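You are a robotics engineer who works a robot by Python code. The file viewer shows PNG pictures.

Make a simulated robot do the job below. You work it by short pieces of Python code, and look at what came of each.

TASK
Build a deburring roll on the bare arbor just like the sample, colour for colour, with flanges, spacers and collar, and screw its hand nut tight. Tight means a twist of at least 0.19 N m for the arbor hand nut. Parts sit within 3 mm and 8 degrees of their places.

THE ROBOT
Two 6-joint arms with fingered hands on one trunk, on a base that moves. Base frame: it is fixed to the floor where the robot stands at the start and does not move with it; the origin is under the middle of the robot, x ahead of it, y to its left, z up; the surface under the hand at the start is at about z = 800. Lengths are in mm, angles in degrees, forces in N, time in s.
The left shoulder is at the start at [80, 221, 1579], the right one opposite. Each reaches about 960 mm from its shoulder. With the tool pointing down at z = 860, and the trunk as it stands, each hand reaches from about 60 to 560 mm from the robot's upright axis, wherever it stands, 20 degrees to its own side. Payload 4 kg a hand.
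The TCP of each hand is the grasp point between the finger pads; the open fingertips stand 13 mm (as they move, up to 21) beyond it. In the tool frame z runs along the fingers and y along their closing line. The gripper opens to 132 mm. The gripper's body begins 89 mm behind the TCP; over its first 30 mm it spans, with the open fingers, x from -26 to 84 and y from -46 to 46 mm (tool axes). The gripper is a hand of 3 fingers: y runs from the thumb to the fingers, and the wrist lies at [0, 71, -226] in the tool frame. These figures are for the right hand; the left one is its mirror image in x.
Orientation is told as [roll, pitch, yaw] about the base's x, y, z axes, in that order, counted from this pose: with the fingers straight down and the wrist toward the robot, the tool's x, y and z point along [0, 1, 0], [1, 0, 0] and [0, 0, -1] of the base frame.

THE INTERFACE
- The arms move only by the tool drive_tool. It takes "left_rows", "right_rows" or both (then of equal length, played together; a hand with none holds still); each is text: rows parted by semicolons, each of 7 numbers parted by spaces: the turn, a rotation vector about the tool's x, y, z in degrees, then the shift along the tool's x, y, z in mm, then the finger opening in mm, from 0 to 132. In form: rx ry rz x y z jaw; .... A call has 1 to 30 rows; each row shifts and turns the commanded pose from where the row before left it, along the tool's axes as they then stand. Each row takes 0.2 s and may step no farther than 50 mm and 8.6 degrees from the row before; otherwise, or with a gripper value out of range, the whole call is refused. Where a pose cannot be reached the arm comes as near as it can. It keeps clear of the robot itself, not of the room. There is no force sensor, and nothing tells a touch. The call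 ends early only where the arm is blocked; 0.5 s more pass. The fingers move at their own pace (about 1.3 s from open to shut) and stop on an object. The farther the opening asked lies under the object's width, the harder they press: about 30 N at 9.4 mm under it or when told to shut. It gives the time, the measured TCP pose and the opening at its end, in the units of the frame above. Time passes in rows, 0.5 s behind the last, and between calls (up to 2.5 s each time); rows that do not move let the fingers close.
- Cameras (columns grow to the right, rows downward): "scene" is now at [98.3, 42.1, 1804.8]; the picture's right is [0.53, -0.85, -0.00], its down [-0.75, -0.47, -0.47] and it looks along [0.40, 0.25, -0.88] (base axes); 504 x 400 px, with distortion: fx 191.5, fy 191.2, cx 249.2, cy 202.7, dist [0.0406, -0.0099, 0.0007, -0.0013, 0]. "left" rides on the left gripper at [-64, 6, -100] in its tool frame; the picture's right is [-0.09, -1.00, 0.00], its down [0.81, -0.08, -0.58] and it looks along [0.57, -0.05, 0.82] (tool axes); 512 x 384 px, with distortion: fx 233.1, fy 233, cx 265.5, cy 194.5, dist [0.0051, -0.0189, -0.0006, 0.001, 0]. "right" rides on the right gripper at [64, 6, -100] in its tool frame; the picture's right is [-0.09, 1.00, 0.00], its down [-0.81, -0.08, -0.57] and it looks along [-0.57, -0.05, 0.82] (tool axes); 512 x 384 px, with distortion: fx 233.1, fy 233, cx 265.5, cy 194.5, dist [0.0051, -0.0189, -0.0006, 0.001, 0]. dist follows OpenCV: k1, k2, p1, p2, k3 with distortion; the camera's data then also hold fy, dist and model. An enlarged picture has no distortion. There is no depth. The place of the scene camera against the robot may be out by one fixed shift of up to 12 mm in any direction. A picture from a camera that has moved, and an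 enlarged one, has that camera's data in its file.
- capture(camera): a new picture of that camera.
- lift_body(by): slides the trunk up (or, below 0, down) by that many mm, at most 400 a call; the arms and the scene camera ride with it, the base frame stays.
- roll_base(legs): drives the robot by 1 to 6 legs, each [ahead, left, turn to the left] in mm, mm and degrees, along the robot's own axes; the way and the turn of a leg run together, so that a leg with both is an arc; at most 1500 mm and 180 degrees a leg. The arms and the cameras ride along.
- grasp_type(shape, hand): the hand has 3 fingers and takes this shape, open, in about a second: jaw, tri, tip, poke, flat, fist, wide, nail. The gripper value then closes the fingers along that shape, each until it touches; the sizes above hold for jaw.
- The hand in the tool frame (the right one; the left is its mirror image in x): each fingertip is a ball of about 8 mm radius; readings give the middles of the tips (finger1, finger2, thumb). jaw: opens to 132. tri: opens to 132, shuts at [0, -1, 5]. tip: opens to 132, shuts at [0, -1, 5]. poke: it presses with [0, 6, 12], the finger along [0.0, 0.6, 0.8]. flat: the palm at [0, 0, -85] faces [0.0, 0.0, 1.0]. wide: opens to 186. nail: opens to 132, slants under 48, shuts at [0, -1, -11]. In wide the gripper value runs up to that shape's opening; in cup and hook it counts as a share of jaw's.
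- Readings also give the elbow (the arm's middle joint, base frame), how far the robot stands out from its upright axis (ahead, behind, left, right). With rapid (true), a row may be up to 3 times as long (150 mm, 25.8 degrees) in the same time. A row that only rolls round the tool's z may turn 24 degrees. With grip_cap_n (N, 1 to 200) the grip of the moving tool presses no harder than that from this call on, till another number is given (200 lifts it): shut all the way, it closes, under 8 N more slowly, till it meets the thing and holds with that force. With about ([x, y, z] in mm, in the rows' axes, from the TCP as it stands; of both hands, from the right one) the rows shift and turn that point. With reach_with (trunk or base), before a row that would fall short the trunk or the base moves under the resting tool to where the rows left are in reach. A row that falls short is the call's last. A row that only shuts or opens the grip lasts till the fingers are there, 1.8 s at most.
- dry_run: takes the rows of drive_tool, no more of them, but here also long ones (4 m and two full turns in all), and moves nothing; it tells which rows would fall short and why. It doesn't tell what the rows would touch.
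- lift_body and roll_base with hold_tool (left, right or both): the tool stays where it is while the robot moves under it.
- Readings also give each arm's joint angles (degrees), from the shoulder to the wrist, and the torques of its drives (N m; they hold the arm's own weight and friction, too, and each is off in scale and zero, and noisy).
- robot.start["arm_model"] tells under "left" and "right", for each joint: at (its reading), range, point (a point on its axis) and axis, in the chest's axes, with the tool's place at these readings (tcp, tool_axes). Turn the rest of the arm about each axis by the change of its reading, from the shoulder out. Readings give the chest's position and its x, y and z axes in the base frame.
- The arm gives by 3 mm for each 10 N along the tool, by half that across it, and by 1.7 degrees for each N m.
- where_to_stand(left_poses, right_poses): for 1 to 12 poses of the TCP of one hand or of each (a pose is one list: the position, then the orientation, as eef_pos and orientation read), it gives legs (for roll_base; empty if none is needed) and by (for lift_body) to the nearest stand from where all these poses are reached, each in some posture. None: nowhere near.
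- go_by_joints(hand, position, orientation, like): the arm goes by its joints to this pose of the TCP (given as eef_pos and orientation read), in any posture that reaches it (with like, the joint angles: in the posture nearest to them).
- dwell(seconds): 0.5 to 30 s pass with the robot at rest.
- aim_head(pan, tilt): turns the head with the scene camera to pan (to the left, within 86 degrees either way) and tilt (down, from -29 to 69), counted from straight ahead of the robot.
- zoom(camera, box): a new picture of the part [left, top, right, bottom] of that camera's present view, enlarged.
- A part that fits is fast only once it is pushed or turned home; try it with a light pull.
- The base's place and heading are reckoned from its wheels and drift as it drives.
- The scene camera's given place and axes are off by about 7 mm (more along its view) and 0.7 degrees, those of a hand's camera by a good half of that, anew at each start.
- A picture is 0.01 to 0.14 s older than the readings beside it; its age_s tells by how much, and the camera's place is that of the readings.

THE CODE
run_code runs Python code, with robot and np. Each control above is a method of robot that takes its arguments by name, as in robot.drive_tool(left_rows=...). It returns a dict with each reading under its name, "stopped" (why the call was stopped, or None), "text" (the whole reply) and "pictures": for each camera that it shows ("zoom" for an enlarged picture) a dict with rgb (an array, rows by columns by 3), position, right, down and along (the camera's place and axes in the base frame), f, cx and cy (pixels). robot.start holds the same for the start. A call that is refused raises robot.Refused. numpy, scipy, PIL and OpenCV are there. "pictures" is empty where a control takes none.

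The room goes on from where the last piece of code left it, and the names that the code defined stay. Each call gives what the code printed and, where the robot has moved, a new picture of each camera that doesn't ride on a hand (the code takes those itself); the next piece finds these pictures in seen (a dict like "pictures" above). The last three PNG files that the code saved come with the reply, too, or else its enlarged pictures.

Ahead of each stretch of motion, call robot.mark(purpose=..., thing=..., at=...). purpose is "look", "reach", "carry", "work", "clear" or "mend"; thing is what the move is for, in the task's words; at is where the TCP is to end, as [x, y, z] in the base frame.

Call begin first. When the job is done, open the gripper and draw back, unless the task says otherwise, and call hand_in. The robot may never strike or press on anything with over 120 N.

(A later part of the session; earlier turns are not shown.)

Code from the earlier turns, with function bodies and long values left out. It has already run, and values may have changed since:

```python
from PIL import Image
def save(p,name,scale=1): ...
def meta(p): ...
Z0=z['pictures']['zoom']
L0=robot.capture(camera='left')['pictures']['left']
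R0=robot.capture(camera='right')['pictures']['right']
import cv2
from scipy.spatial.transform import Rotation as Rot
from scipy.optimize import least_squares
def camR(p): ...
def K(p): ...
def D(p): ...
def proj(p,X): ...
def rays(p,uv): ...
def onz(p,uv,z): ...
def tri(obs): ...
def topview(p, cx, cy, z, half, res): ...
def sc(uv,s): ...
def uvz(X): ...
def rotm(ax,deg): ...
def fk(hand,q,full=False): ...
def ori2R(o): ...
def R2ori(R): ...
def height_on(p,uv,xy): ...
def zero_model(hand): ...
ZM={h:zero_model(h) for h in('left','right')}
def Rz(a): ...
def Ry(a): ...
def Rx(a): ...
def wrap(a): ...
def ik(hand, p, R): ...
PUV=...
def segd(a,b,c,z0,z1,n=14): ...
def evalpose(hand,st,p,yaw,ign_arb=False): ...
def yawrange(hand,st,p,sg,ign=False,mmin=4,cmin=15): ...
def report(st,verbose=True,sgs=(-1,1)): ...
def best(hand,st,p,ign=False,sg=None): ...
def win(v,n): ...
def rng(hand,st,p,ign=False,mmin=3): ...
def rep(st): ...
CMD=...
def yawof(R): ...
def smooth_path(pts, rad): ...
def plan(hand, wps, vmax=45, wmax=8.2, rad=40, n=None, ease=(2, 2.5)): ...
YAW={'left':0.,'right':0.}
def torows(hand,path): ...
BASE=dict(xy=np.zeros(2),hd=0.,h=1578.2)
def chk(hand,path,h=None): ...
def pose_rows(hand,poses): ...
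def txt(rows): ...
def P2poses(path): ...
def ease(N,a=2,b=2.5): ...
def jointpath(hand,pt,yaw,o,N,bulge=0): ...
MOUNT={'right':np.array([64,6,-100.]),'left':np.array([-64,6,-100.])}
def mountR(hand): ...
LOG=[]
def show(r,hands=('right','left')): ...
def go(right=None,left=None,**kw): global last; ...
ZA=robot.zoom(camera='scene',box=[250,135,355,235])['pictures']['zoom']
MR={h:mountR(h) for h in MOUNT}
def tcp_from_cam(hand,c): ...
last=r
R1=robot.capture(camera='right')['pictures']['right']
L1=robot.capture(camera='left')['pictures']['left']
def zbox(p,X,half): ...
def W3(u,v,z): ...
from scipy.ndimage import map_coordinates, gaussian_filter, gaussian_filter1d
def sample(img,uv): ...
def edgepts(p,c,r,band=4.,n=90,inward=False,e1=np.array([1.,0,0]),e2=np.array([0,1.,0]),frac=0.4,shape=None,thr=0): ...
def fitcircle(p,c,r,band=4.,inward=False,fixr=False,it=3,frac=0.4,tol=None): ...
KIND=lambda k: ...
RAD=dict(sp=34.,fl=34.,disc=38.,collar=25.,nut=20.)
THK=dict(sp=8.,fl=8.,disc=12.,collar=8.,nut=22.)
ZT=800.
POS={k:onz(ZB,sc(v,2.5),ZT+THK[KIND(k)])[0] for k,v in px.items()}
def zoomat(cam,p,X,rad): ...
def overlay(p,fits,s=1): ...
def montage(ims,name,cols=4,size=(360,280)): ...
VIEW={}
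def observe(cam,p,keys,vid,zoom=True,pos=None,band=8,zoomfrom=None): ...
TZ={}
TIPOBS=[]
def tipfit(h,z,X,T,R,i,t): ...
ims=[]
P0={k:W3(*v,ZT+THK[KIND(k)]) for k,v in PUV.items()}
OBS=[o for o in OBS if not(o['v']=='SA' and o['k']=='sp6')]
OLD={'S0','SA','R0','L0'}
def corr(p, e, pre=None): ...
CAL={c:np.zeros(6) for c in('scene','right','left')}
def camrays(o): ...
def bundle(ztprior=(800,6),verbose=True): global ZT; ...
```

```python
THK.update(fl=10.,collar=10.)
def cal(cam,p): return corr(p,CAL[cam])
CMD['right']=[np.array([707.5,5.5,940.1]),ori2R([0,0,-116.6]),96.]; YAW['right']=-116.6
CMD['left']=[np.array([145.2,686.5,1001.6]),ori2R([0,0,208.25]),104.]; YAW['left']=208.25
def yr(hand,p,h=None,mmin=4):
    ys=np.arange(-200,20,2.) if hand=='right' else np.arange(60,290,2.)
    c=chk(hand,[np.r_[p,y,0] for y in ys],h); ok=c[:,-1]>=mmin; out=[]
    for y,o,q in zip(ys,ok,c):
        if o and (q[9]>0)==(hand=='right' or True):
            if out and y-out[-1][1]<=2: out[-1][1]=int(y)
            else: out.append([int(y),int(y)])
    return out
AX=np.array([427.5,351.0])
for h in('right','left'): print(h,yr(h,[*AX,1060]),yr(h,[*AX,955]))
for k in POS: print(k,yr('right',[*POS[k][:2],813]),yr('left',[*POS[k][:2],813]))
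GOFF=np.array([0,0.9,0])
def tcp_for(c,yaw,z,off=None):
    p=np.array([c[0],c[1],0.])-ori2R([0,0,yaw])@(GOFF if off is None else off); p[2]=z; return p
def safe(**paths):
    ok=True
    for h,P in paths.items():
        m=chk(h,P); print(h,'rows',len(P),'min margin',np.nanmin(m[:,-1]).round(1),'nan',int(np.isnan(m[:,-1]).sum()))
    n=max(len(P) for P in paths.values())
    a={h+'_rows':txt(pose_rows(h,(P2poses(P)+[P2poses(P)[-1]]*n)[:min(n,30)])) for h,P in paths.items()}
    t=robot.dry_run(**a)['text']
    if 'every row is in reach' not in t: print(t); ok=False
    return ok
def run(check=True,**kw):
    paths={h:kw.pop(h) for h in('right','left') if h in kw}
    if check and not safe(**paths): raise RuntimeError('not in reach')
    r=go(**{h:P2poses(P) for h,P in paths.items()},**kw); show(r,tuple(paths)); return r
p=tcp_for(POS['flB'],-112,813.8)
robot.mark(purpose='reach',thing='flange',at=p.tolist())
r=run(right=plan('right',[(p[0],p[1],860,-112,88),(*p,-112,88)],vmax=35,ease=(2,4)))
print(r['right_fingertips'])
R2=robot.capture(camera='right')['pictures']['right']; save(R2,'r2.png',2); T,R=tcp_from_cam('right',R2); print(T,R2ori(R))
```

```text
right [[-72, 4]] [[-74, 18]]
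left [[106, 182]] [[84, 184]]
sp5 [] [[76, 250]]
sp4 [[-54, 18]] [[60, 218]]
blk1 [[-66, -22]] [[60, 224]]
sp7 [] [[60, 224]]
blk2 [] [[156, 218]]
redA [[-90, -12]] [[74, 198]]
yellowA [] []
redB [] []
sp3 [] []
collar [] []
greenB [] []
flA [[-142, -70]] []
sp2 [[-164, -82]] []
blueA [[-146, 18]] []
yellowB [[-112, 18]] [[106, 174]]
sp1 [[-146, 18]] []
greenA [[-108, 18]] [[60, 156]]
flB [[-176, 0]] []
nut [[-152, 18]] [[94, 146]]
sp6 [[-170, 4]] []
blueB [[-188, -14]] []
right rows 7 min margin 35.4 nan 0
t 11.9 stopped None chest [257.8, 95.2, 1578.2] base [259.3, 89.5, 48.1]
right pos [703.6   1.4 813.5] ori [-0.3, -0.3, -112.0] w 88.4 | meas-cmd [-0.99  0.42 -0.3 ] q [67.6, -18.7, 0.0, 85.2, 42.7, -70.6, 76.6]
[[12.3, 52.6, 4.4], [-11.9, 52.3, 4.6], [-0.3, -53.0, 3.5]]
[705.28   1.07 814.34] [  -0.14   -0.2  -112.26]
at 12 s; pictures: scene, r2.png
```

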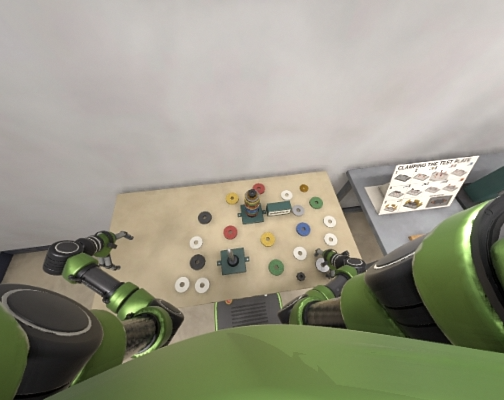

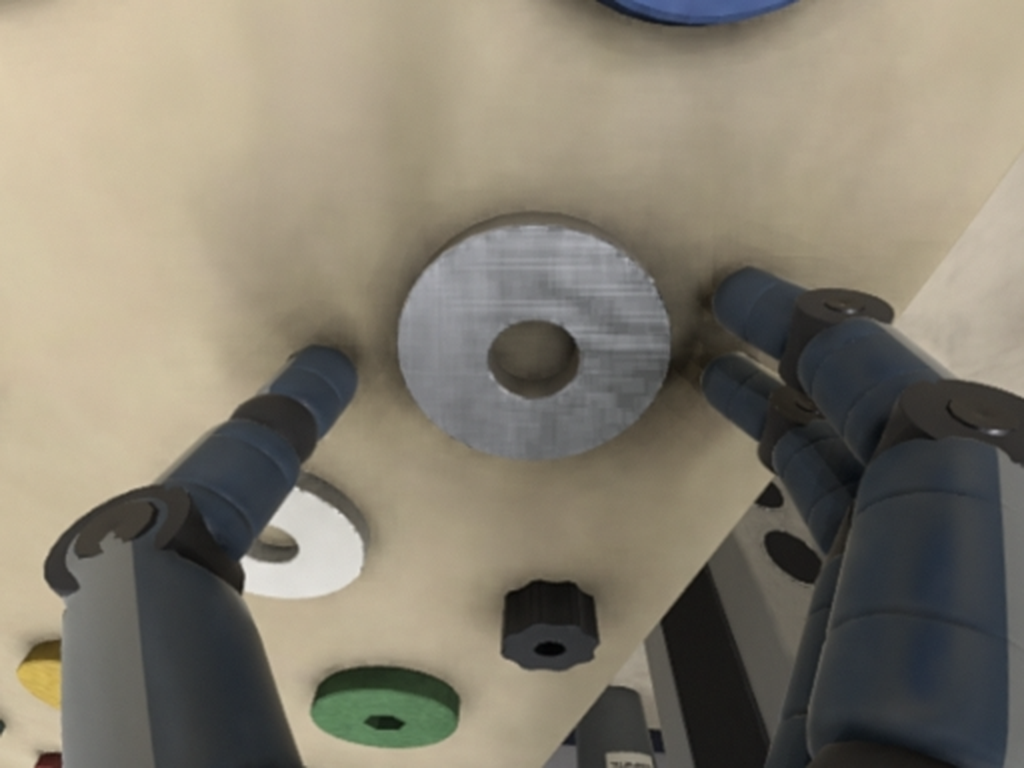

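```python
def observe(cam,p,keys,vid,band=4):
    ims=[]; VIEW[vid]=(cam,meta(p))
    for k in keys:
        X=POS[k].copy(); X[2]=ZT+THK[KIND(k)]; z=zoomat(cam,cal(cam,p),X,RAD[KIND(k)]+12); zc=cal(cam,z)
        f=fitcircle(zc,X,RAD[KIND(k)],band=band,it=4)
        if f is None: print(k,'none'); continue
        print(vid,k,'d',(f['c']-X)[:2],'r',round(f['r'],2),f['n'],round(f['rms'],2)); ims.append(overlay(z,[f]))
        if abs(f['r']-RAD[KIND(k)])<1.5: OBS.append(dict(v=vid,k=k,p=meta(z),f=f,img=z))
    return ims
ims=observe('right',R2,['flB','greenA'],'R2')
def thickness(zc,c,r,t0):
    # drop of the near lower edge under the top face
    o=zc['position']; a0=np.arctan2(o[1]-c[1],o[0]-c[0]); img=gaussian_filter(zc['rgb'].astype(float),(.8,.8,0)); s=np.linspace(-2,t0+5,200); G=0
    for a in a0+np.radians(np.linspace(-40,40,17)):
        X=np.array(c)+r*np.array([np.cos(a),np.sin(a),0])-s[:,None]*[0,0,1]; v=sample(img,proj(zc,X)); G=G+np.linalg.norm(gaussian_filter1d(v,2,axis=0,order=1),axis=1)
    return [(round(s[j],2),round(G[j],1)) for j in range(1,199) if G[j]>G[j-1] and G[j]>=G[j+1] and G[j]>0.25*G.max()]
for o in OBS[-2:]: print(o['k'],thickness(cal('right',o['img']),o['f']['c'],o['f']['r'],THK[KIND(o['k'])]))
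z=zoomat('right',cal('right',R2),POS['sp1'],45); f=fitcircle(cal('right',z),POS['sp1'],34,fixr=True); print(thickness(cal('right',z),f['c'],34,8)); ims.append(overlay(z,[f]))
x=bundle(verbose=False)
def held(hand,kind,p=None,guess=(0,0.9,3),band=5,fixz=None):
    # the top face of a part between the fingers, in the tool frame
    p=p or robot.capture(camera=hand)['pictures'][hand]; T,R=tcp_from_cam(hand,p); r0=RAD[kind]-0.25
    c=T+R@np.array(guess,float); z=zoomat(hand,cal(hand,p),c,r0+10); zc=cal(hand,z)
    f=fitcircle(zc,c,r0,band=band,it=4); d=rays(zc,f['uv'])@R; o=R.T@(zc['position']-T)
    def res(x):
        n=np.array([x[3],x[4],1.]); X=o+d*(((x[:3]-o)@n)/(d@n))[:,None]; return np.r_[(np.linalg.norm(X-x[:3],axis=1)-r0)/0.15,x[3:]/0.05]
    s=least_squares(res,[*(R.T@(f['c']-T)),0,0],loss='soft_l1'); x=s.x
    print('held',kind,'centre(tool)',x[:3],'tilt deg',np.degrees(x[3:]),'n',f['n'],'rms',round(f['rms'],2),'| tcp',T,R2ori(R))
    return dict(c=x[:3],tilt=x[3:],z=z,zc=zc,T=T,R=R,im=overlay(z,[f]),p=p)
H=held('right','fl',R2); montage(ims+[H['im']],'m.png',2,(640,480))
```

```text
R2 flB d [0.19 0.09] r 34.37 67 0.1
R2 greenA d [-0.6  2.2] r 38.89 59 0.18
flB [(np.float64(-1.66), np.float64(11.0)), (np.float64(-0.12), np.float64(25.8)), (np.float64(1.42), np.float64(9.6)), (np.float64(2.53), np.float64(7.3)), (np.float64(6.63), np.float64(17.7)), (np.float64(8.76), np.float64(8.8)), (np.float64(9.36), np.float64(9.4)), (np.float64(12.01), np.float64(7.7))]
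greenA [(np.float64(-1.43), np.float64(53.3)), (np.float64(0.01), np.float64(156.3)), (np.float64(9.93), np.float64(56.0)), (np.float64(10.7), np.float64(203.6))]
[(np.float64(0.26), np.float64(148.6)), (np.float64(8.33), np.float64(50.0))]
scene [ 2.51  0.32  1.95 -0.26 -0.32 -0.25] sd [1.52 1.58 1.52 0.09 0.09 0.08]
right [-0.84 -0.66  5.73 -0.01  0.49 -0.06] sd [0.62 0.69 1.21 0.07 0.1  0.09]
left [ 3.51 -2.51 -0.32  0.33  0.42  0.16] sd [0.63 0.72 1.14 0.09 0.1  0.08]
odo [ 4.73  1.1  -0.14] zt 798.94 1.17 others [-0.26 -0.21 -0.3  -0.3  -0.3   0.39] cost 101.03833961179399
held fl centre(tool) [0.35 1.22 4.  ] tilt deg [ 0.08 -0.25] n 72 rms 0.1 | tcp [705.28   1.07 814.34] [  -0.14   -0.2  -112.26]
at 12 s; pictures: m.png
```

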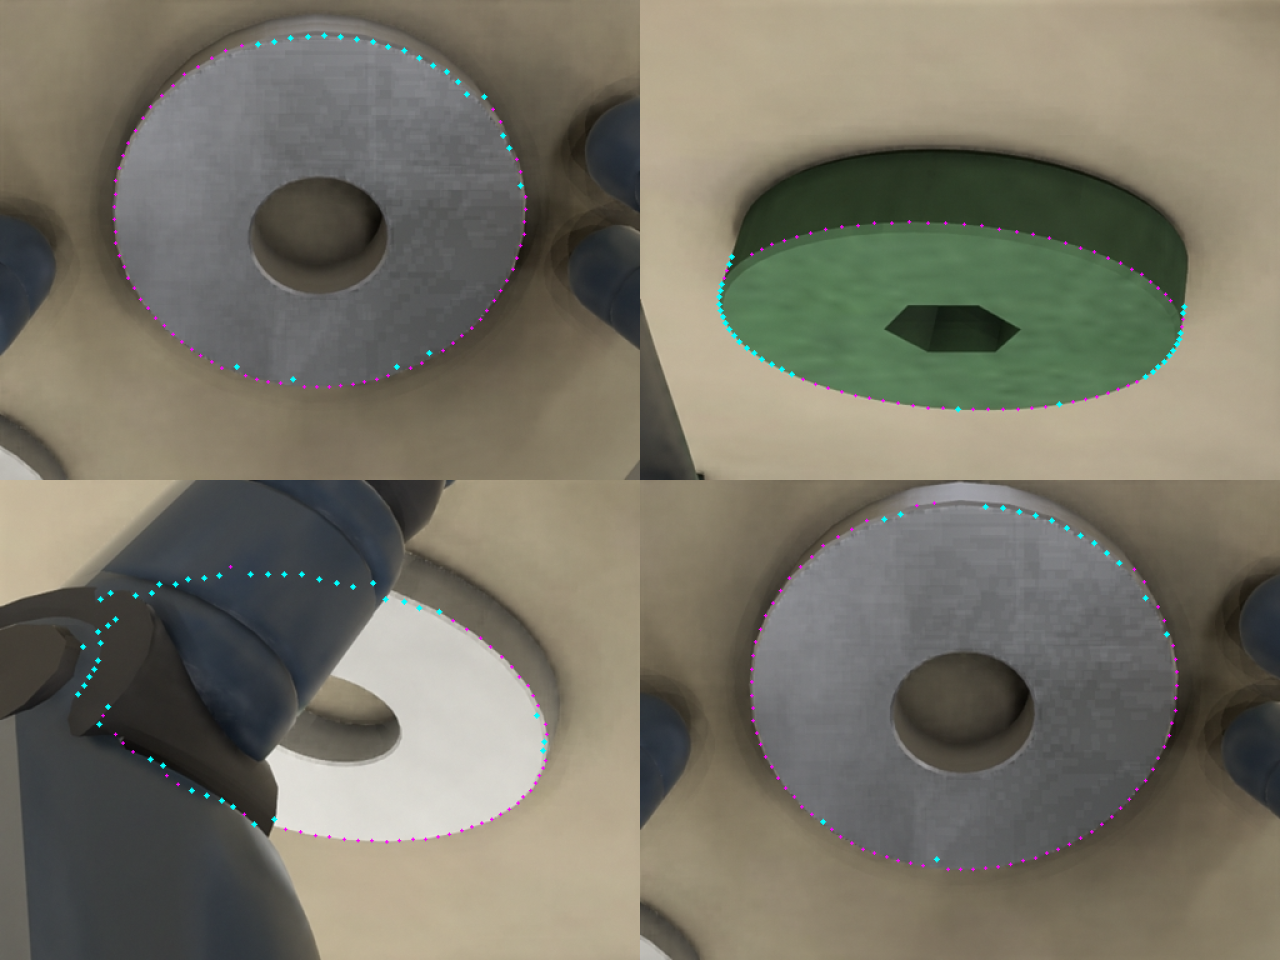

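```python
def grip(hand,o,cap=None,extra=0):
    p,R,_=CMD[hand]; kw={} if cap is None else dict(grip_cap_n=cap)
    r=go(**{hand:[(p,R,o)]*(1+extra)},**kw); show(r,(hand,)); print(r[hand+'_fingertips']); return r
r=grip('right',0,18)
H=held('right','fl'); save(H['p'],'r.png',2)
```

```text
t 13.4 stopped None chest [257.6, 95.1, 1578.2] base [259.3, 89.5, 48.1]
right pos [703.2  -0.5 814.6] ori [0.0, -0.4, -112.2] w 62.9 | meas-cmd [-1.39 -1.48  0.8 ] q [67.6, -18.7, 0.0, 85.3, 42.5, -70.6, 76.6]
[[12.2, 40.3, 4.1], [-12.4, 39.7, 4.5], [0.6, -40.0, 4.1]]
held fl centre(tool) [-0.87  1.17  4.7 ] tilt deg [0.57 0.18] n 58 rms 0.14 | tcp [704.48  -0.29 813.34] [  -0.06   -0.26 -112.25]
at 13 s; pictures: scene, r.png
```

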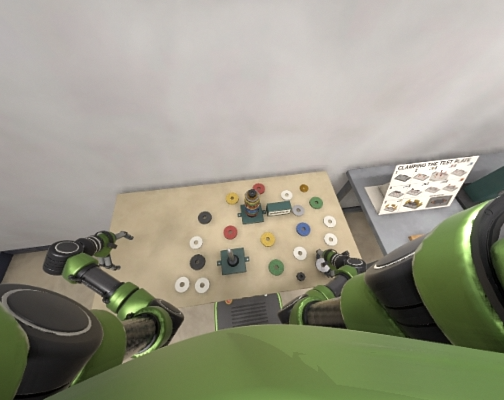

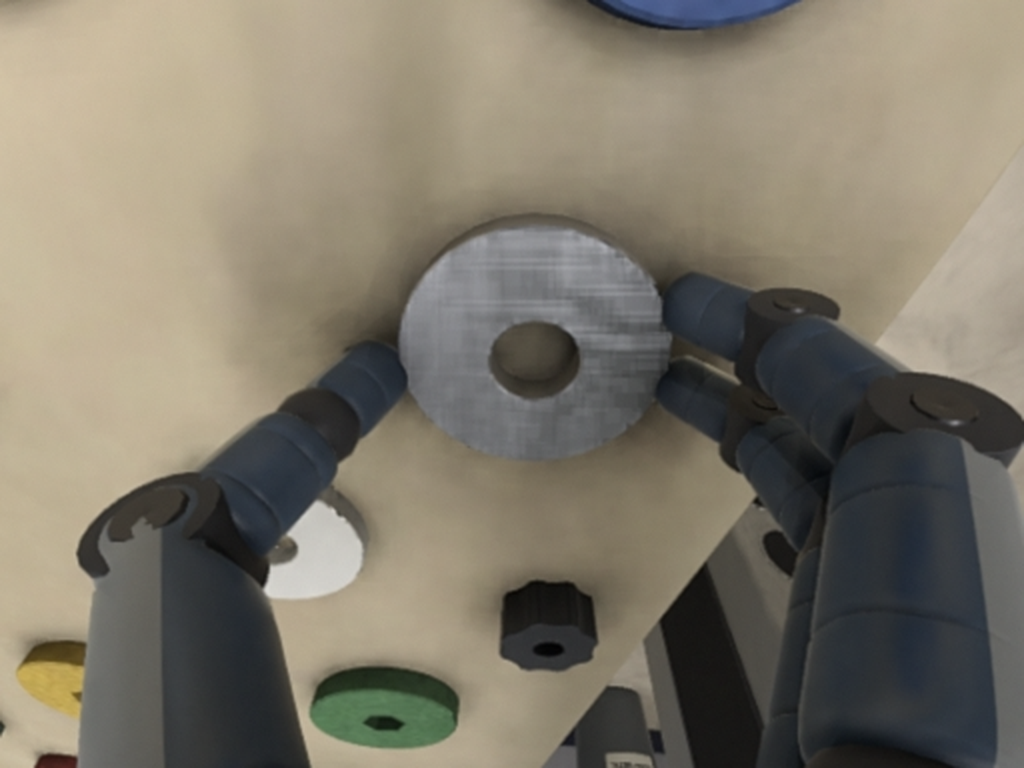

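```python
S2=robot.capture(camera='scene')['pictures']['scene']; L2=robot.capture(camera='left')['pictures']['left']
za=cal('scene',zoomat('scene',cal('scene',S2),[*AX,1010],32)); zb_=cal('scene',zoomat('scene',cal('scene',S2),[*AX,835],45))
la=cal('left',zoomat('left',cal('left',L2),[*AX,835],45))
print(proj(cal('left',L2),[[*AX,1029],[*AX,950]]))
ims=[]
for nm,z in(('scene',zb_),('left',la)):
    for zz in(833,840):
        f=fitcircle(z,[*AX,zz],22.5,band=4,it=4); print(nm,zz,f['c'],f['r'],f['n'],f['rms'])
    ims.append(overlay(z,[f]))
for zz in(1024,1029):
    f=fitcircle(za,[*AX,zz],5,band=3.5,it=4); print(zz,f['c'],f['r'],f['n'],f['rms'])
save(za,'a.png',2); 
Image.fromarray(topview(zb_,*AX,836,30,0.06)).save('b.png'); montage(ims,'m.png',2,(640,480))
```

```text
[[294.75 438.33]
 [290.18 377.78]]
scene 833 [428.16 351.76 833.  ] 21.636348807233205 74 0.07795824134668206
scene 840 [427.51 350.41 840.  ] 21.48156085116504 74 0.07566245000179242
left 833 [427.51 350.74 833.  ] 14.234117216210823 63 0.17214240044756868
left 840 [427.84 350.86 840.  ] 21.58703522258629 57 0.17699891826845263
1024 [ 428.74  352.67 1024.  ] 4.928155020824256 90 0.06545941861796883
1029 [ 428.15  351.46 1029.  ] 4.897171790730915 90 0.06504076789493672
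at 13 s; pictures: a.png, b.png, m.png
```

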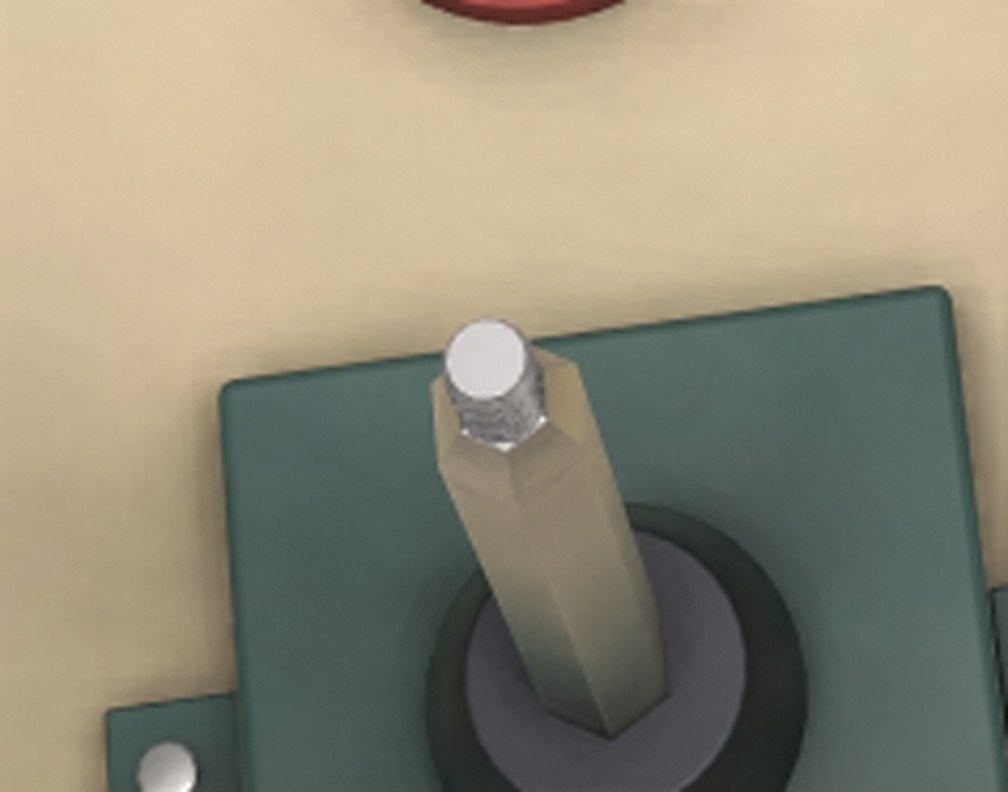

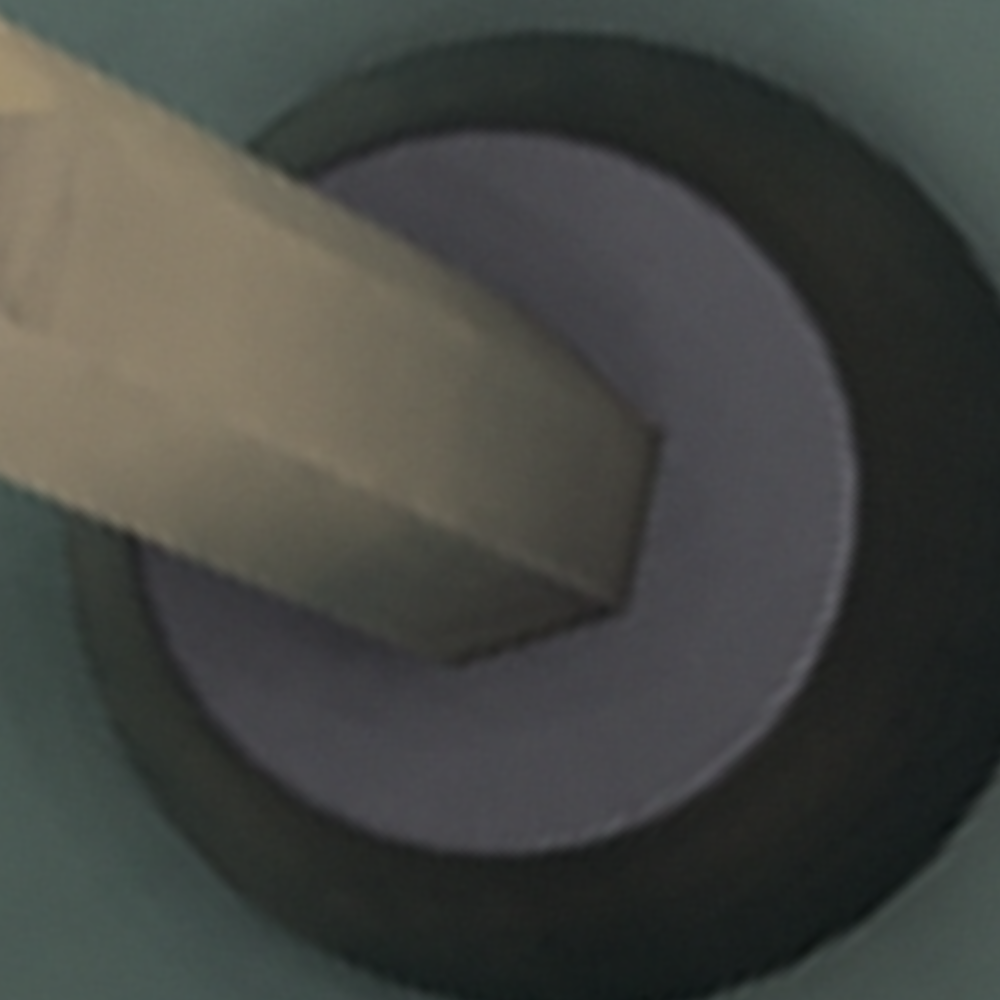

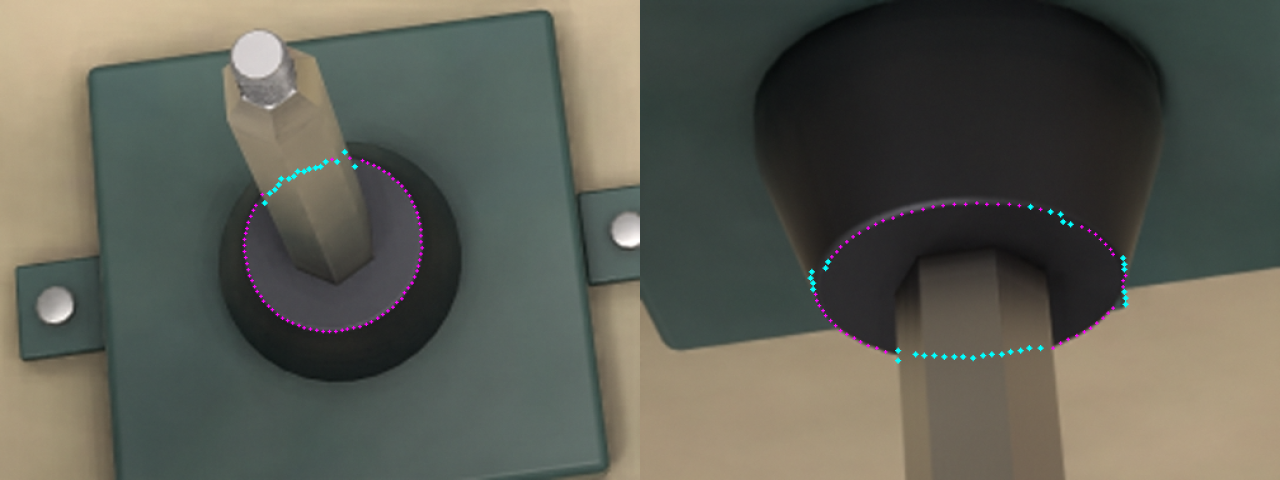

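```python
AX=np.array([427.6,350.6]); HEX=47.8; ZTIP=1033.
def carry_path(hand,yaw,off=None,z=1062.,via=None,vmax=45):
    p=CMD[hand][0]; o=CMD[hand][2]; y0=YAW[hand]; t=tcp_for(AX,yaw,z,off); d=t[:2]-p[:2]; L=np.linalg.norm(d); d/=L
    a=t[:2]-d*min(100,L*0.62); f=1-min(100,L*0.62)/L
    wps=[(p[0],p[1],p[2]+60,y0,o)]+(via or [])+[(a[0],a[1],z+4,y0+(yaw-y0)*max(f,0.75),o),(*t,yaw,o)]
    return plan(hand,wps,vmax=vmax,rad=45,ease=(4,3.5)),t
P,t=carry_path('right',-50); print(chk('right',P).round(0)[::2])
robot.mark(purpose='carry',thing='flange',at=[*t[:2],960])
r=run(right=P)
H=held('right','fl'); save(H['p'],'r.png',2)
S=robot.capture(camera='scene')['pictures']['scene']; save(zoomat('scene',cal('scene',S),[*AX,1030],110),'s.png',2)
```

```text
[[ 705.    1.  819. -112.   66.  -19.   87.   43.  -70.   78.   41.]
 [ 700.    7.  863. -111.   65.  -23.   97.   42.  -75.   83.   40.]
 [ 660.   57.  914. -102.   52.  -31.  111.   41.  -77.   90.   35.]
 [ 612.  118.  957.  -91.   28.  -37.  121.   39.  -72.  103.   26.]
 [ 563.  179. 1000.  -80.    0.  -37.  128.   33.  -68.  122.   19.]
 [ 515.  241. 1043.  -70.  -22.  -30.  132.   26.  -71.  138.   15.]
 [ 463.  306. 1064.  -58.  -36.  -19.  129.   24.  -77.  144.   18.]
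 [ 431.  346. 1062.  -51.  -42.  -12.  123.   25.  -78.  143.   24.]]
right rows 16 min margin 14.9 nan 0
right hand would fall short: row 5, 6, 7, 8, 9, 10, 11, 12, 13, 14, 15, 16 (row 5: the arm would meet the robot's body; short by 20.0 mm and 3.0 degrees; another posture of the arm reaches the last pose; with reach_with the robot looks for a place from which the rows are in reach)
right fingertips at the last pose, as now bent (base frame): [[462.0, 329.0, 1057.0], [444.0, 313.0, 1058.0], [401.0, 382.0, 1059.0]]
Traceback (most recent call last):
  File "code26", line 10, in <module>
    r=run(right=P)
  File "code22", line 31, in run
    if check and not safe(**paths): raise RuntimeError('not in reach')
                                    ^^^^^^^^^^^^^^^^^^^^^^^^^^^^^^^^^^
RuntimeError: not in reach
at 13 s; pictures: scene
```

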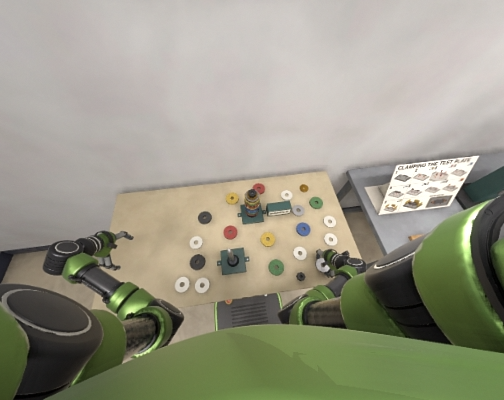

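```python
def shoulder(hand):
    Rb=Rz(BASE['hd']); return (np.array([*BASE['xy'],0])+Rb@([4,2,0]+ZM[hand][0][1]))[:2]
def chk(hand,path,h=None):
    Rb=Rz(BASE['hd']); c=np.array([*BASE['xy'],h or BASE['h']])+Rb@[4,2,0]; out=[]
    for w in path:
        s=ik(hand,Rb.T@(w[:3]-c),Rb.T@ori2R([0,0,w[3]]))
        if s:
            E=s[0][1]; col=np.hypot(max(E[0]+48,0),max(abs(E[1])-130,0))
            out.append(np.r_[w[:4],s[0][0][[0,1,3,4,5,6]],col,s[0][3]])
        else: out.append(np.r_[w[:4],[np.nan]*8])
    return np.array(out)
def arc(hand,a,b,ya,yb,zf,o,bulge=0,n=8):
    S=shoulder(hand); da=np.array(a[:2])-S; db=np.array(b[:2])-S
    aa=np.arctan2(da[1],da[0]); ab=aa+np.radians(wrap(np.degrees(np.arctan2(db[1],db[0])-aa))); ra,rb=np.linalg.norm(da),np.linalg.norm(db); out=[]
    for s in np.linspace(0,1,n+1)[1:]:
        r=ra+(rb-ra)*s+bulge*4*s*(1-s); an=aa+(ab-aa)*s; q=S+r*np.array([np.cos(an),np.sin(an)])
        out.append((q[0],q[1],zf(s,q),ya+(yb-ya)*s,o(s) if callable(o) else o))
    return out
def carry_path(hand,yaw,off=None,z=1062.,bulge=0,vmax=45,z0=None,near=105):
    p=CMD[hand][0]; o=CMD[hand][2]; y0=YAW[hand]; t=tcp_for(AX,yaw,z,off); L=np.linalg.norm(t[:2]-p[:2]); z0=z0 or p[2]+55
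    def zf(s,q):
        k=np.clip(s/max(1-near/L,0.3),0,1); return z0+(z-z0)*np.sin(k*np.pi/2)
    wps=[(p[0],p[1],z0,y0,o)]+arc(hand,p,t,y0,yaw,zf,o,bulge)
    return plan(hand,wps,vmax=vmax,rad=40,ease=(4,3.5)),t
P,t=carry_path('right',-50,bulge=25); print(chk('right',P).round(0)); print(safe(right=P))
```

```text
[[ 705.    1.  819. -112.   66.  -19.   87.   43.  -70.   78.   88.   41.]
 [ 705.    1.  835. -112.   66.  -21.   90.   43.  -72.   80.   84.   41.]
 [ 707.    6.  861. -111.   64.  -22.   96.   42.  -75.   84.   78.   40.]
 [ 714.   25.  891. -108.   59.  -23.  102.   41.  -77.   89.   67.   38.]
 [ 723.   57.  918. -104.   51.  -22.  106.   40.  -78.   95.   58.   37.]
 [ 727.   90.  944. -100.   43.  -21.  110.   39.  -79.  101.   56.   36.]
 [ 726.  124.  968.  -96.   36.  -20.  113.   38.  -81.  106.   61.   34.]
 [ 719.  159.  990.  -91.   28.  -19.  116.   37.  -82.  111.   72.   31.]
 [ 706.  194. 1011.  -87.   20.  -18.  118.   36.  -83.  116.   84.   29.]
 [ 688.  228. 1028.  -82.   13.  -16.  120.   35.  -84.  120.   97.   27.]
 [ 663.  259. 1042.  -78.    5.  -15.  122.   34.  -84.  124.  109.   25.]
 [ 634.  287. 1052.  -73.   -3.  -14.  122.   32.  -84.  128.  119.   25.]
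 [ 599.  311. 1058.  -69.  -10.  -13.  123.   31.  -84.  131.  128.   24.]
 [ 562.  330. 1061.  -64.  -18.  -12.  123.   30.  -83.  134.  135.   24.]
 [ 521.  342. 1062.  -60.  -26.  -12.  122.   28.  -81.  137.  141.   25.]
 [ 481.  349. 1062.  -56.  -33.  -12.  122.   27.  -80.  139.  146.   25.]
 [ 451.  350. 1062.  -52.  -38.  -12.  122.   26.  -79.  141.  149.   25.]
 [ 433.  351. 1062.  -51.  -41.  -11.  122.   25.  -79.  142.  152.   25.]
 [ 427.  351. 1062.  -50.  -42.  -11.  122.   25.  -79.  143.  152.   25.]]
right rows 19 min margin 24.4 nan 0
True
at 13 s; pictures: scene
```

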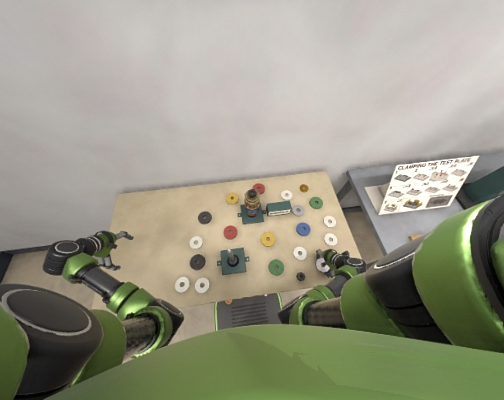

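```python
r=run(right=P,check=False)
H=held('right','fl'); save(H['p'],'r.png',2)
S=robot.capture(camera='scene')['pictures']['scene']; save(zoomat('scene',cal('scene',S),[*AX,1030],110),'s.png',2)
```

```text
t 17.7 stopped None chest [257.9, 95.1, 1577.8] base [259.3, 89.5, 48.1]
right pos [ 426.9  351.3 1063.1] ori [-0.1, 0.0, -49.9] w 59.1 | meas-cmd [-0.12  0.01  1.1 ] q [-42.4, -12.4, 0.0, 122.9, 24.6, -78.6, 142.7]
held fl centre(tool) [-1.43  2.44  4.69] tilt deg [ 0.14 -0.45] n 68 rms 0.1 | tcp [ 428.48  352.01 1063.49] [ -0.08   0.01 -50.04]
at 18 s; pictures: scene, r.png, s.png
```

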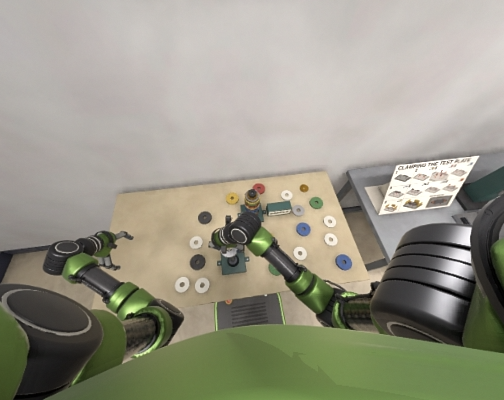

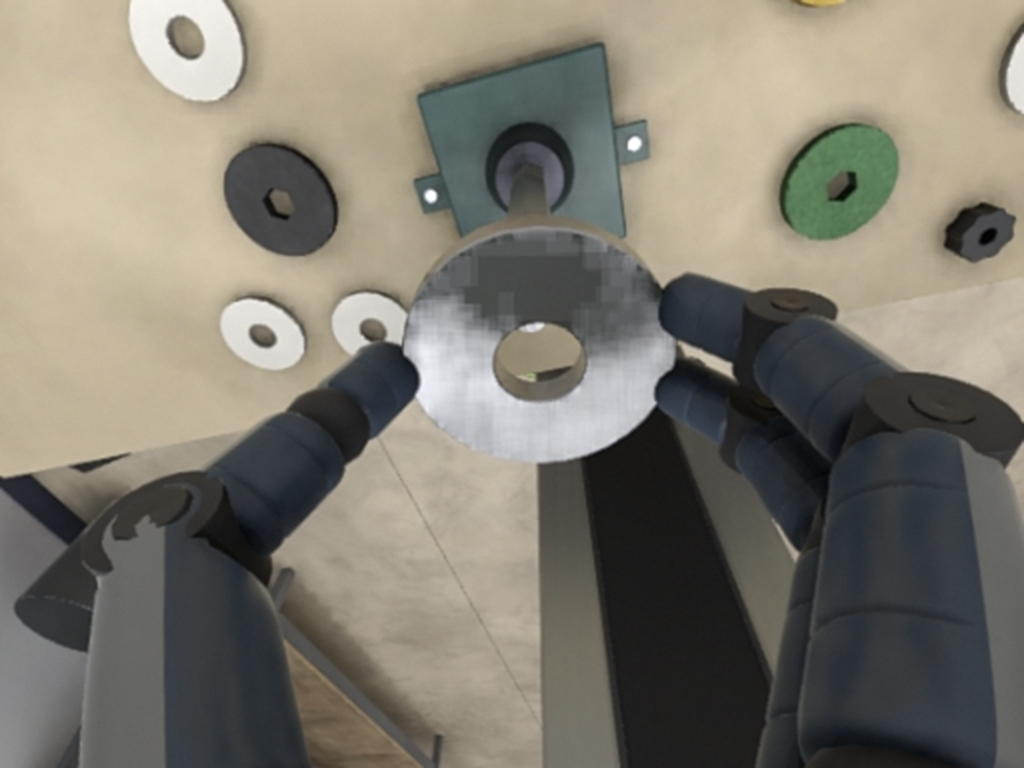

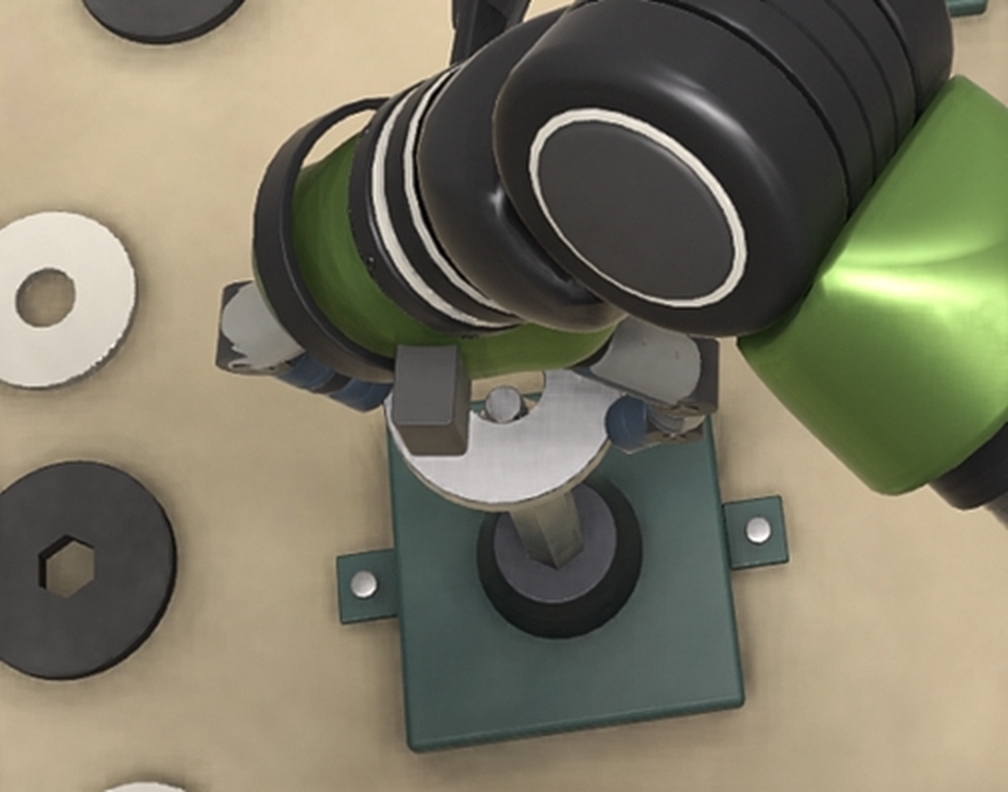

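```python
print(last['right_fingertips'])
RAD['sh']=21.55+0.3; THK['sh']=40.5; POS['sh']=np.array([*AX,840.])
KIND=lambda k: 'sp' if k[:2]=='sp' else 'fl' if k[:2]=='fl' else k if k in('collar','nut','sh') else 'disc'
ims=observe('right',H['p'],['greenA','sp5','sp7'],'R3')
ims+=observe('scene',S,['sp7','sp5','redB','sp6','blueB'][:2]+['sp6','blueB'],'S3',band=6)
z=zoomat('right',cal('right',H['p']),POS['sh'],40); f=fitcircle(cal('right',z),POS['sh'],21.5,band=3,it=4); ims.append(overlay(z,[f]))
print('shoulder by right cam',f['c'],f['r'],'in tool',H['R'].T@(f['c']-H['T']))
cw=H['T']+H['R']@H['c']; print('flange world by hand cam',cw)
zs=zoomat('scene',cal('scene',S),cw,42); f=fitcircle(cal('scene',zs),cw,33.7,band=3,it=4,fixr=True); print('scene: flange',f['c'],f['n']); 
g=fitcircle(cal('scene',zs),[*AX,ZTIP],4.9,band=1.5,fixr=True); print('scene: stud',g['c'],g['n']); ims.append(overlay(zs,[f,g]))
montage(ims,'m.png',3,(480,360)); save(H['z'],'h.png',2)
x=bundle(verbose=False)
```

```text
[[12.2, 38.9, 4.6], [-11.1, 38.4, 5.5], [0.6, -37.2, 2.8]]
R3 greenA d [ 1.66 -2.25] r 37.55 74 0.16
R3 sp5 d [-1.12  0.5 ] r 33.6 76 0.13
R3 sp7 d [0.04 0.78] r 33.92 67 0.07
S3 sp7 d [-0.22 -0.29] r 33.76 90 0.08
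S3 sp5 d [-0.12 -0.05] r 33.78 90 0.07
S3 sp6 d [-4.15  1.39] r 33.78 90 0.08
S3 blueB d [ 0.32 -0.78] r 37.36 64 0.19
shoulder by right cam [428.25 350.79 840.  ] 21.5062327940172 in tool [ -0.65   0.84 223.49]
flange world by hand cam [ 428.94  349.22 1058.8 ]
scene: flange [ 429.65  348.91 1058.8 ] 38
scene: stud [ 427.73  350.46 1033.  ] 68
scene [ 2.29 -1.09  1.7  -0.32 -0.3  -0.26] sd [1.26 1.45 1.45 0.08 0.07 0.07]
right [-0.78 -0.87  5.93 -0.04  0.47 -0.08] sd [0.52 0.67 1.13 0.06 0.08 0.07]
left [ 3.46 -2.43 -0.5   0.31  0.42  0.18] sd [0.6  0.69 1.13 0.09 0.1  0.08]
odo [ 4.62  0.94 -0.14] zt 799.33 1.17 others [-0.15 -0.27 -0.3  -0.31 -0.43  0.38] cost 129.41664313185223
at 18 s; pictures: m.png, h.png
```

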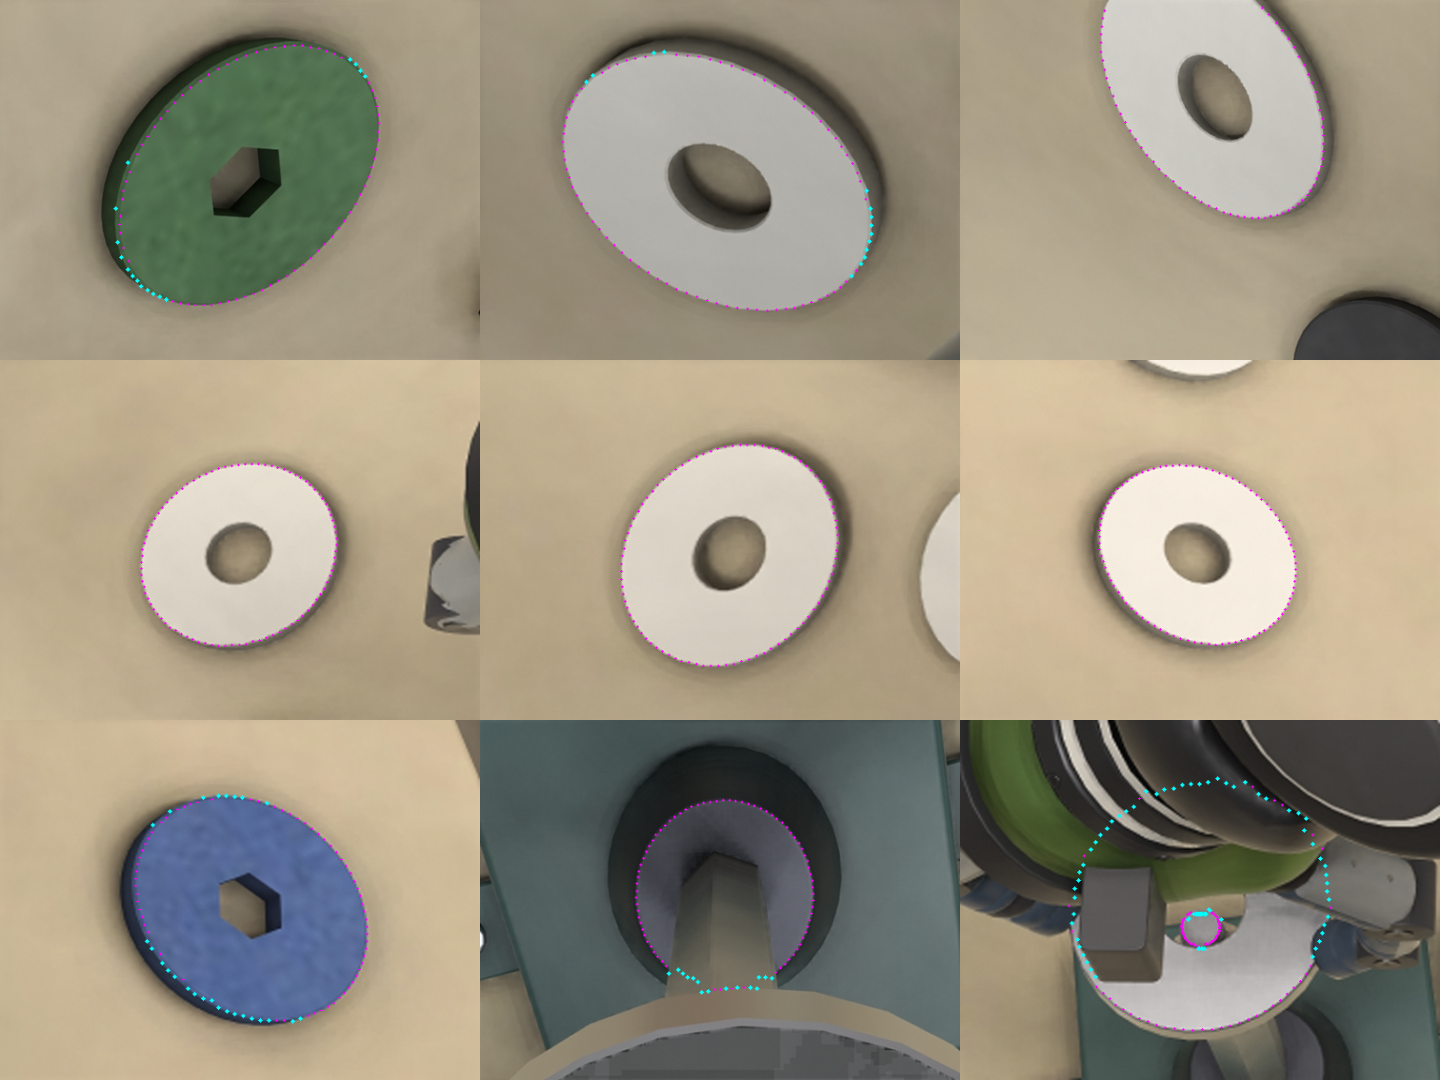

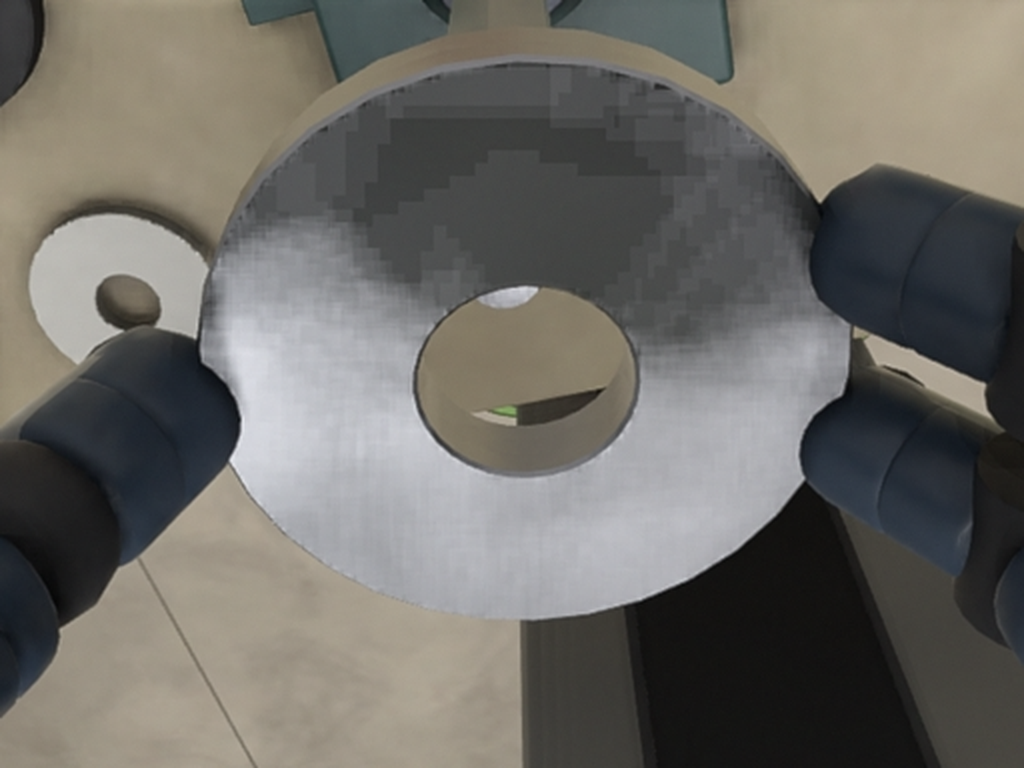

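```python
def descend(hand,dxy,zend,dyaw=0,v=13):
    p,R,o=CMD[hand]; y=YAW[hand]+dyaw; x0=p[:2]+dxy
    P=[np.r_[p[:2]+0.7*np.array(dxy),p[2]-4,YAW[hand]+0.7*dyaw,o],np.r_[x0,p[2]-12,y,o]]; z=p[2]-12
    while z>zend+1e-6:
        st=8 if z>1012 else v*1.4
        st=min(st,max((z-zend)*0.6,min(z-zend,5))); z-=st; P.append(np.r_[x0,z,y,o])
    return np.array(P)
P=descend('right',[-1.4,1.5],962); print(P[:,2])
r=run(right=P); print(r['right_joint torques'])
H=held('right','fl'); save(H['p'],'r.png',2)
```

```text
[1058.   1050.   1042.   1034.   1026.   1018.   1010.    991.8   973.92  966.77  962.  ]
right rows 11 min margin 25.9 nan 0
t 20.3 stopped None chest [257.9, 95.1, 1577.8] base [259.3, 89.5, 48.1]
right pos [424.9 352.5 961.3] ori [-0.1, 0.0, -49.9] w 59.1 | meas-cmd [-0.72 -0.29 -0.7 ] q [-42.6, -13.7, 0.0, 107.2, 27.2, -63.2, 135.0]
[-0.64, 6.84, -2.18, 4.26, 0.5, 0.4, -0.06]
held fl centre(tool) [-1.55  2.42  5.11] tilt deg [-0.13 -0.75] n 51 rms 0.14 | tcp [426.36 353.07 962.51] [ -0.1    0.02 -49.99]
at 20 s; pictures: scene, r.png
```

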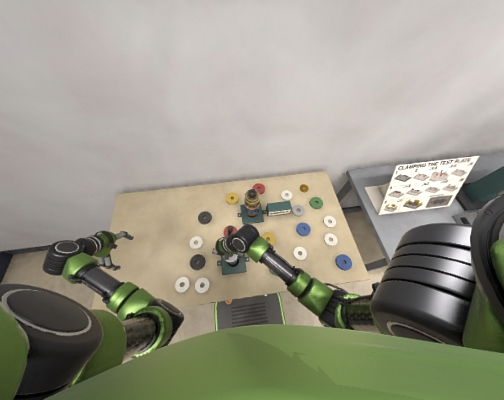

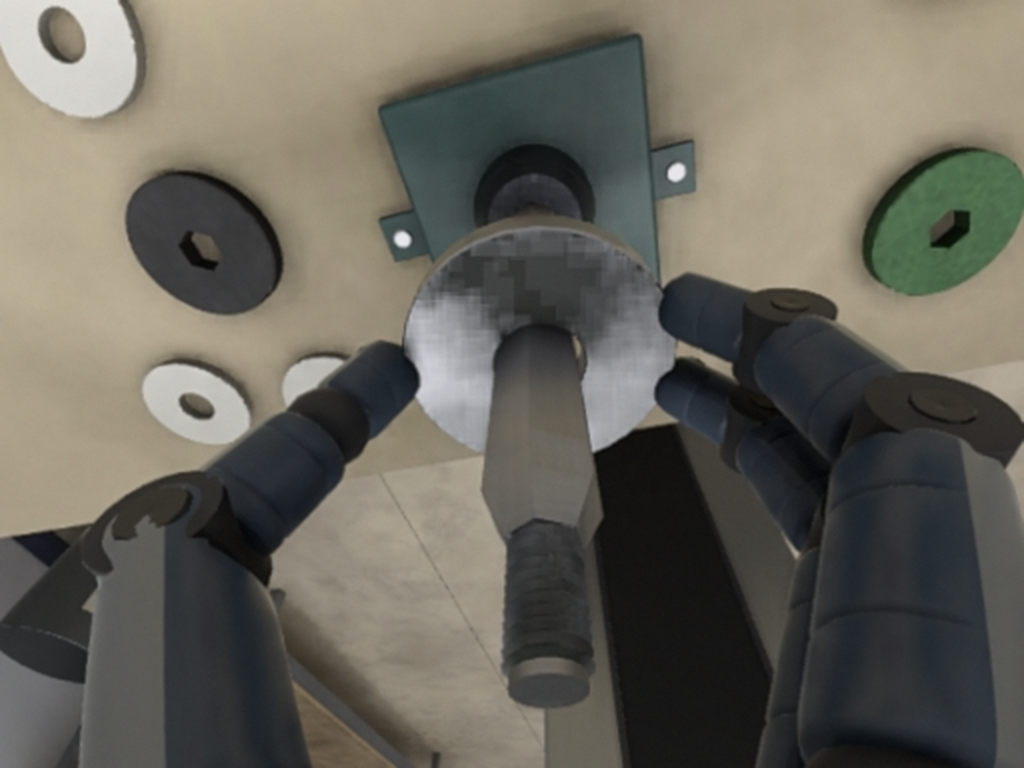

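```python
zt=zoomat('right',cal('right',H['p']),[*AX,1022],22); zc=cal('right',zt); save(zt,'a.png',2)
for zz in(1031,1033,1035):
    f=fitcircle(zc,[*AX,zz],4.9,band=2.5,it=4); print(zz,f['c'],round(f['r'],2),f['n'],'tool',H['R'].T@(f['c']-H['T']))
Image.fromarray(overlay(zt,[f],2)).save('a.png')
ZSTUD=(zt,H['T'],H['R'])
robot.mark(purpose='clear',thing='flange',at=CMD['right'][0].tolist())
r=grip('right',86)
p=robot.capture(camera='right')['pictures']['right']; save(p,'r.png',2)
```

```text
1031 [ 428.79  352.57 1031.  ] 3.65 53 tool [  1.42   1.91 -68.49]
1033 [ 428.45  352.14 1033.  ] 4.81 85 tool [  0.88   2.03 -70.49]
1035 [ 427.01  347.43 1035.  ] 5.19 29 tool [ -3.25   4.71 -72.48]
t 21.5 stopped None chest [257.9, 95.1, 1577.8] base [259.3, 89.5, 48.1]
right pos [424.9 352.4 961.4] ori [-0.1, 0.0, -49.9] w 85.2 | meas-cmd [-0.72 -0.39 -0.6 ] q [-42.6, -13.7, 0.0, 107.2, 27.2, -63.2, 135.0]
[[11.2, 51.3, 4.7], [-11.1, 51.5, 4.1], [0.4, -52.3, 4.2]]
at 21 s; pictures: scene, a.png, r.png
```

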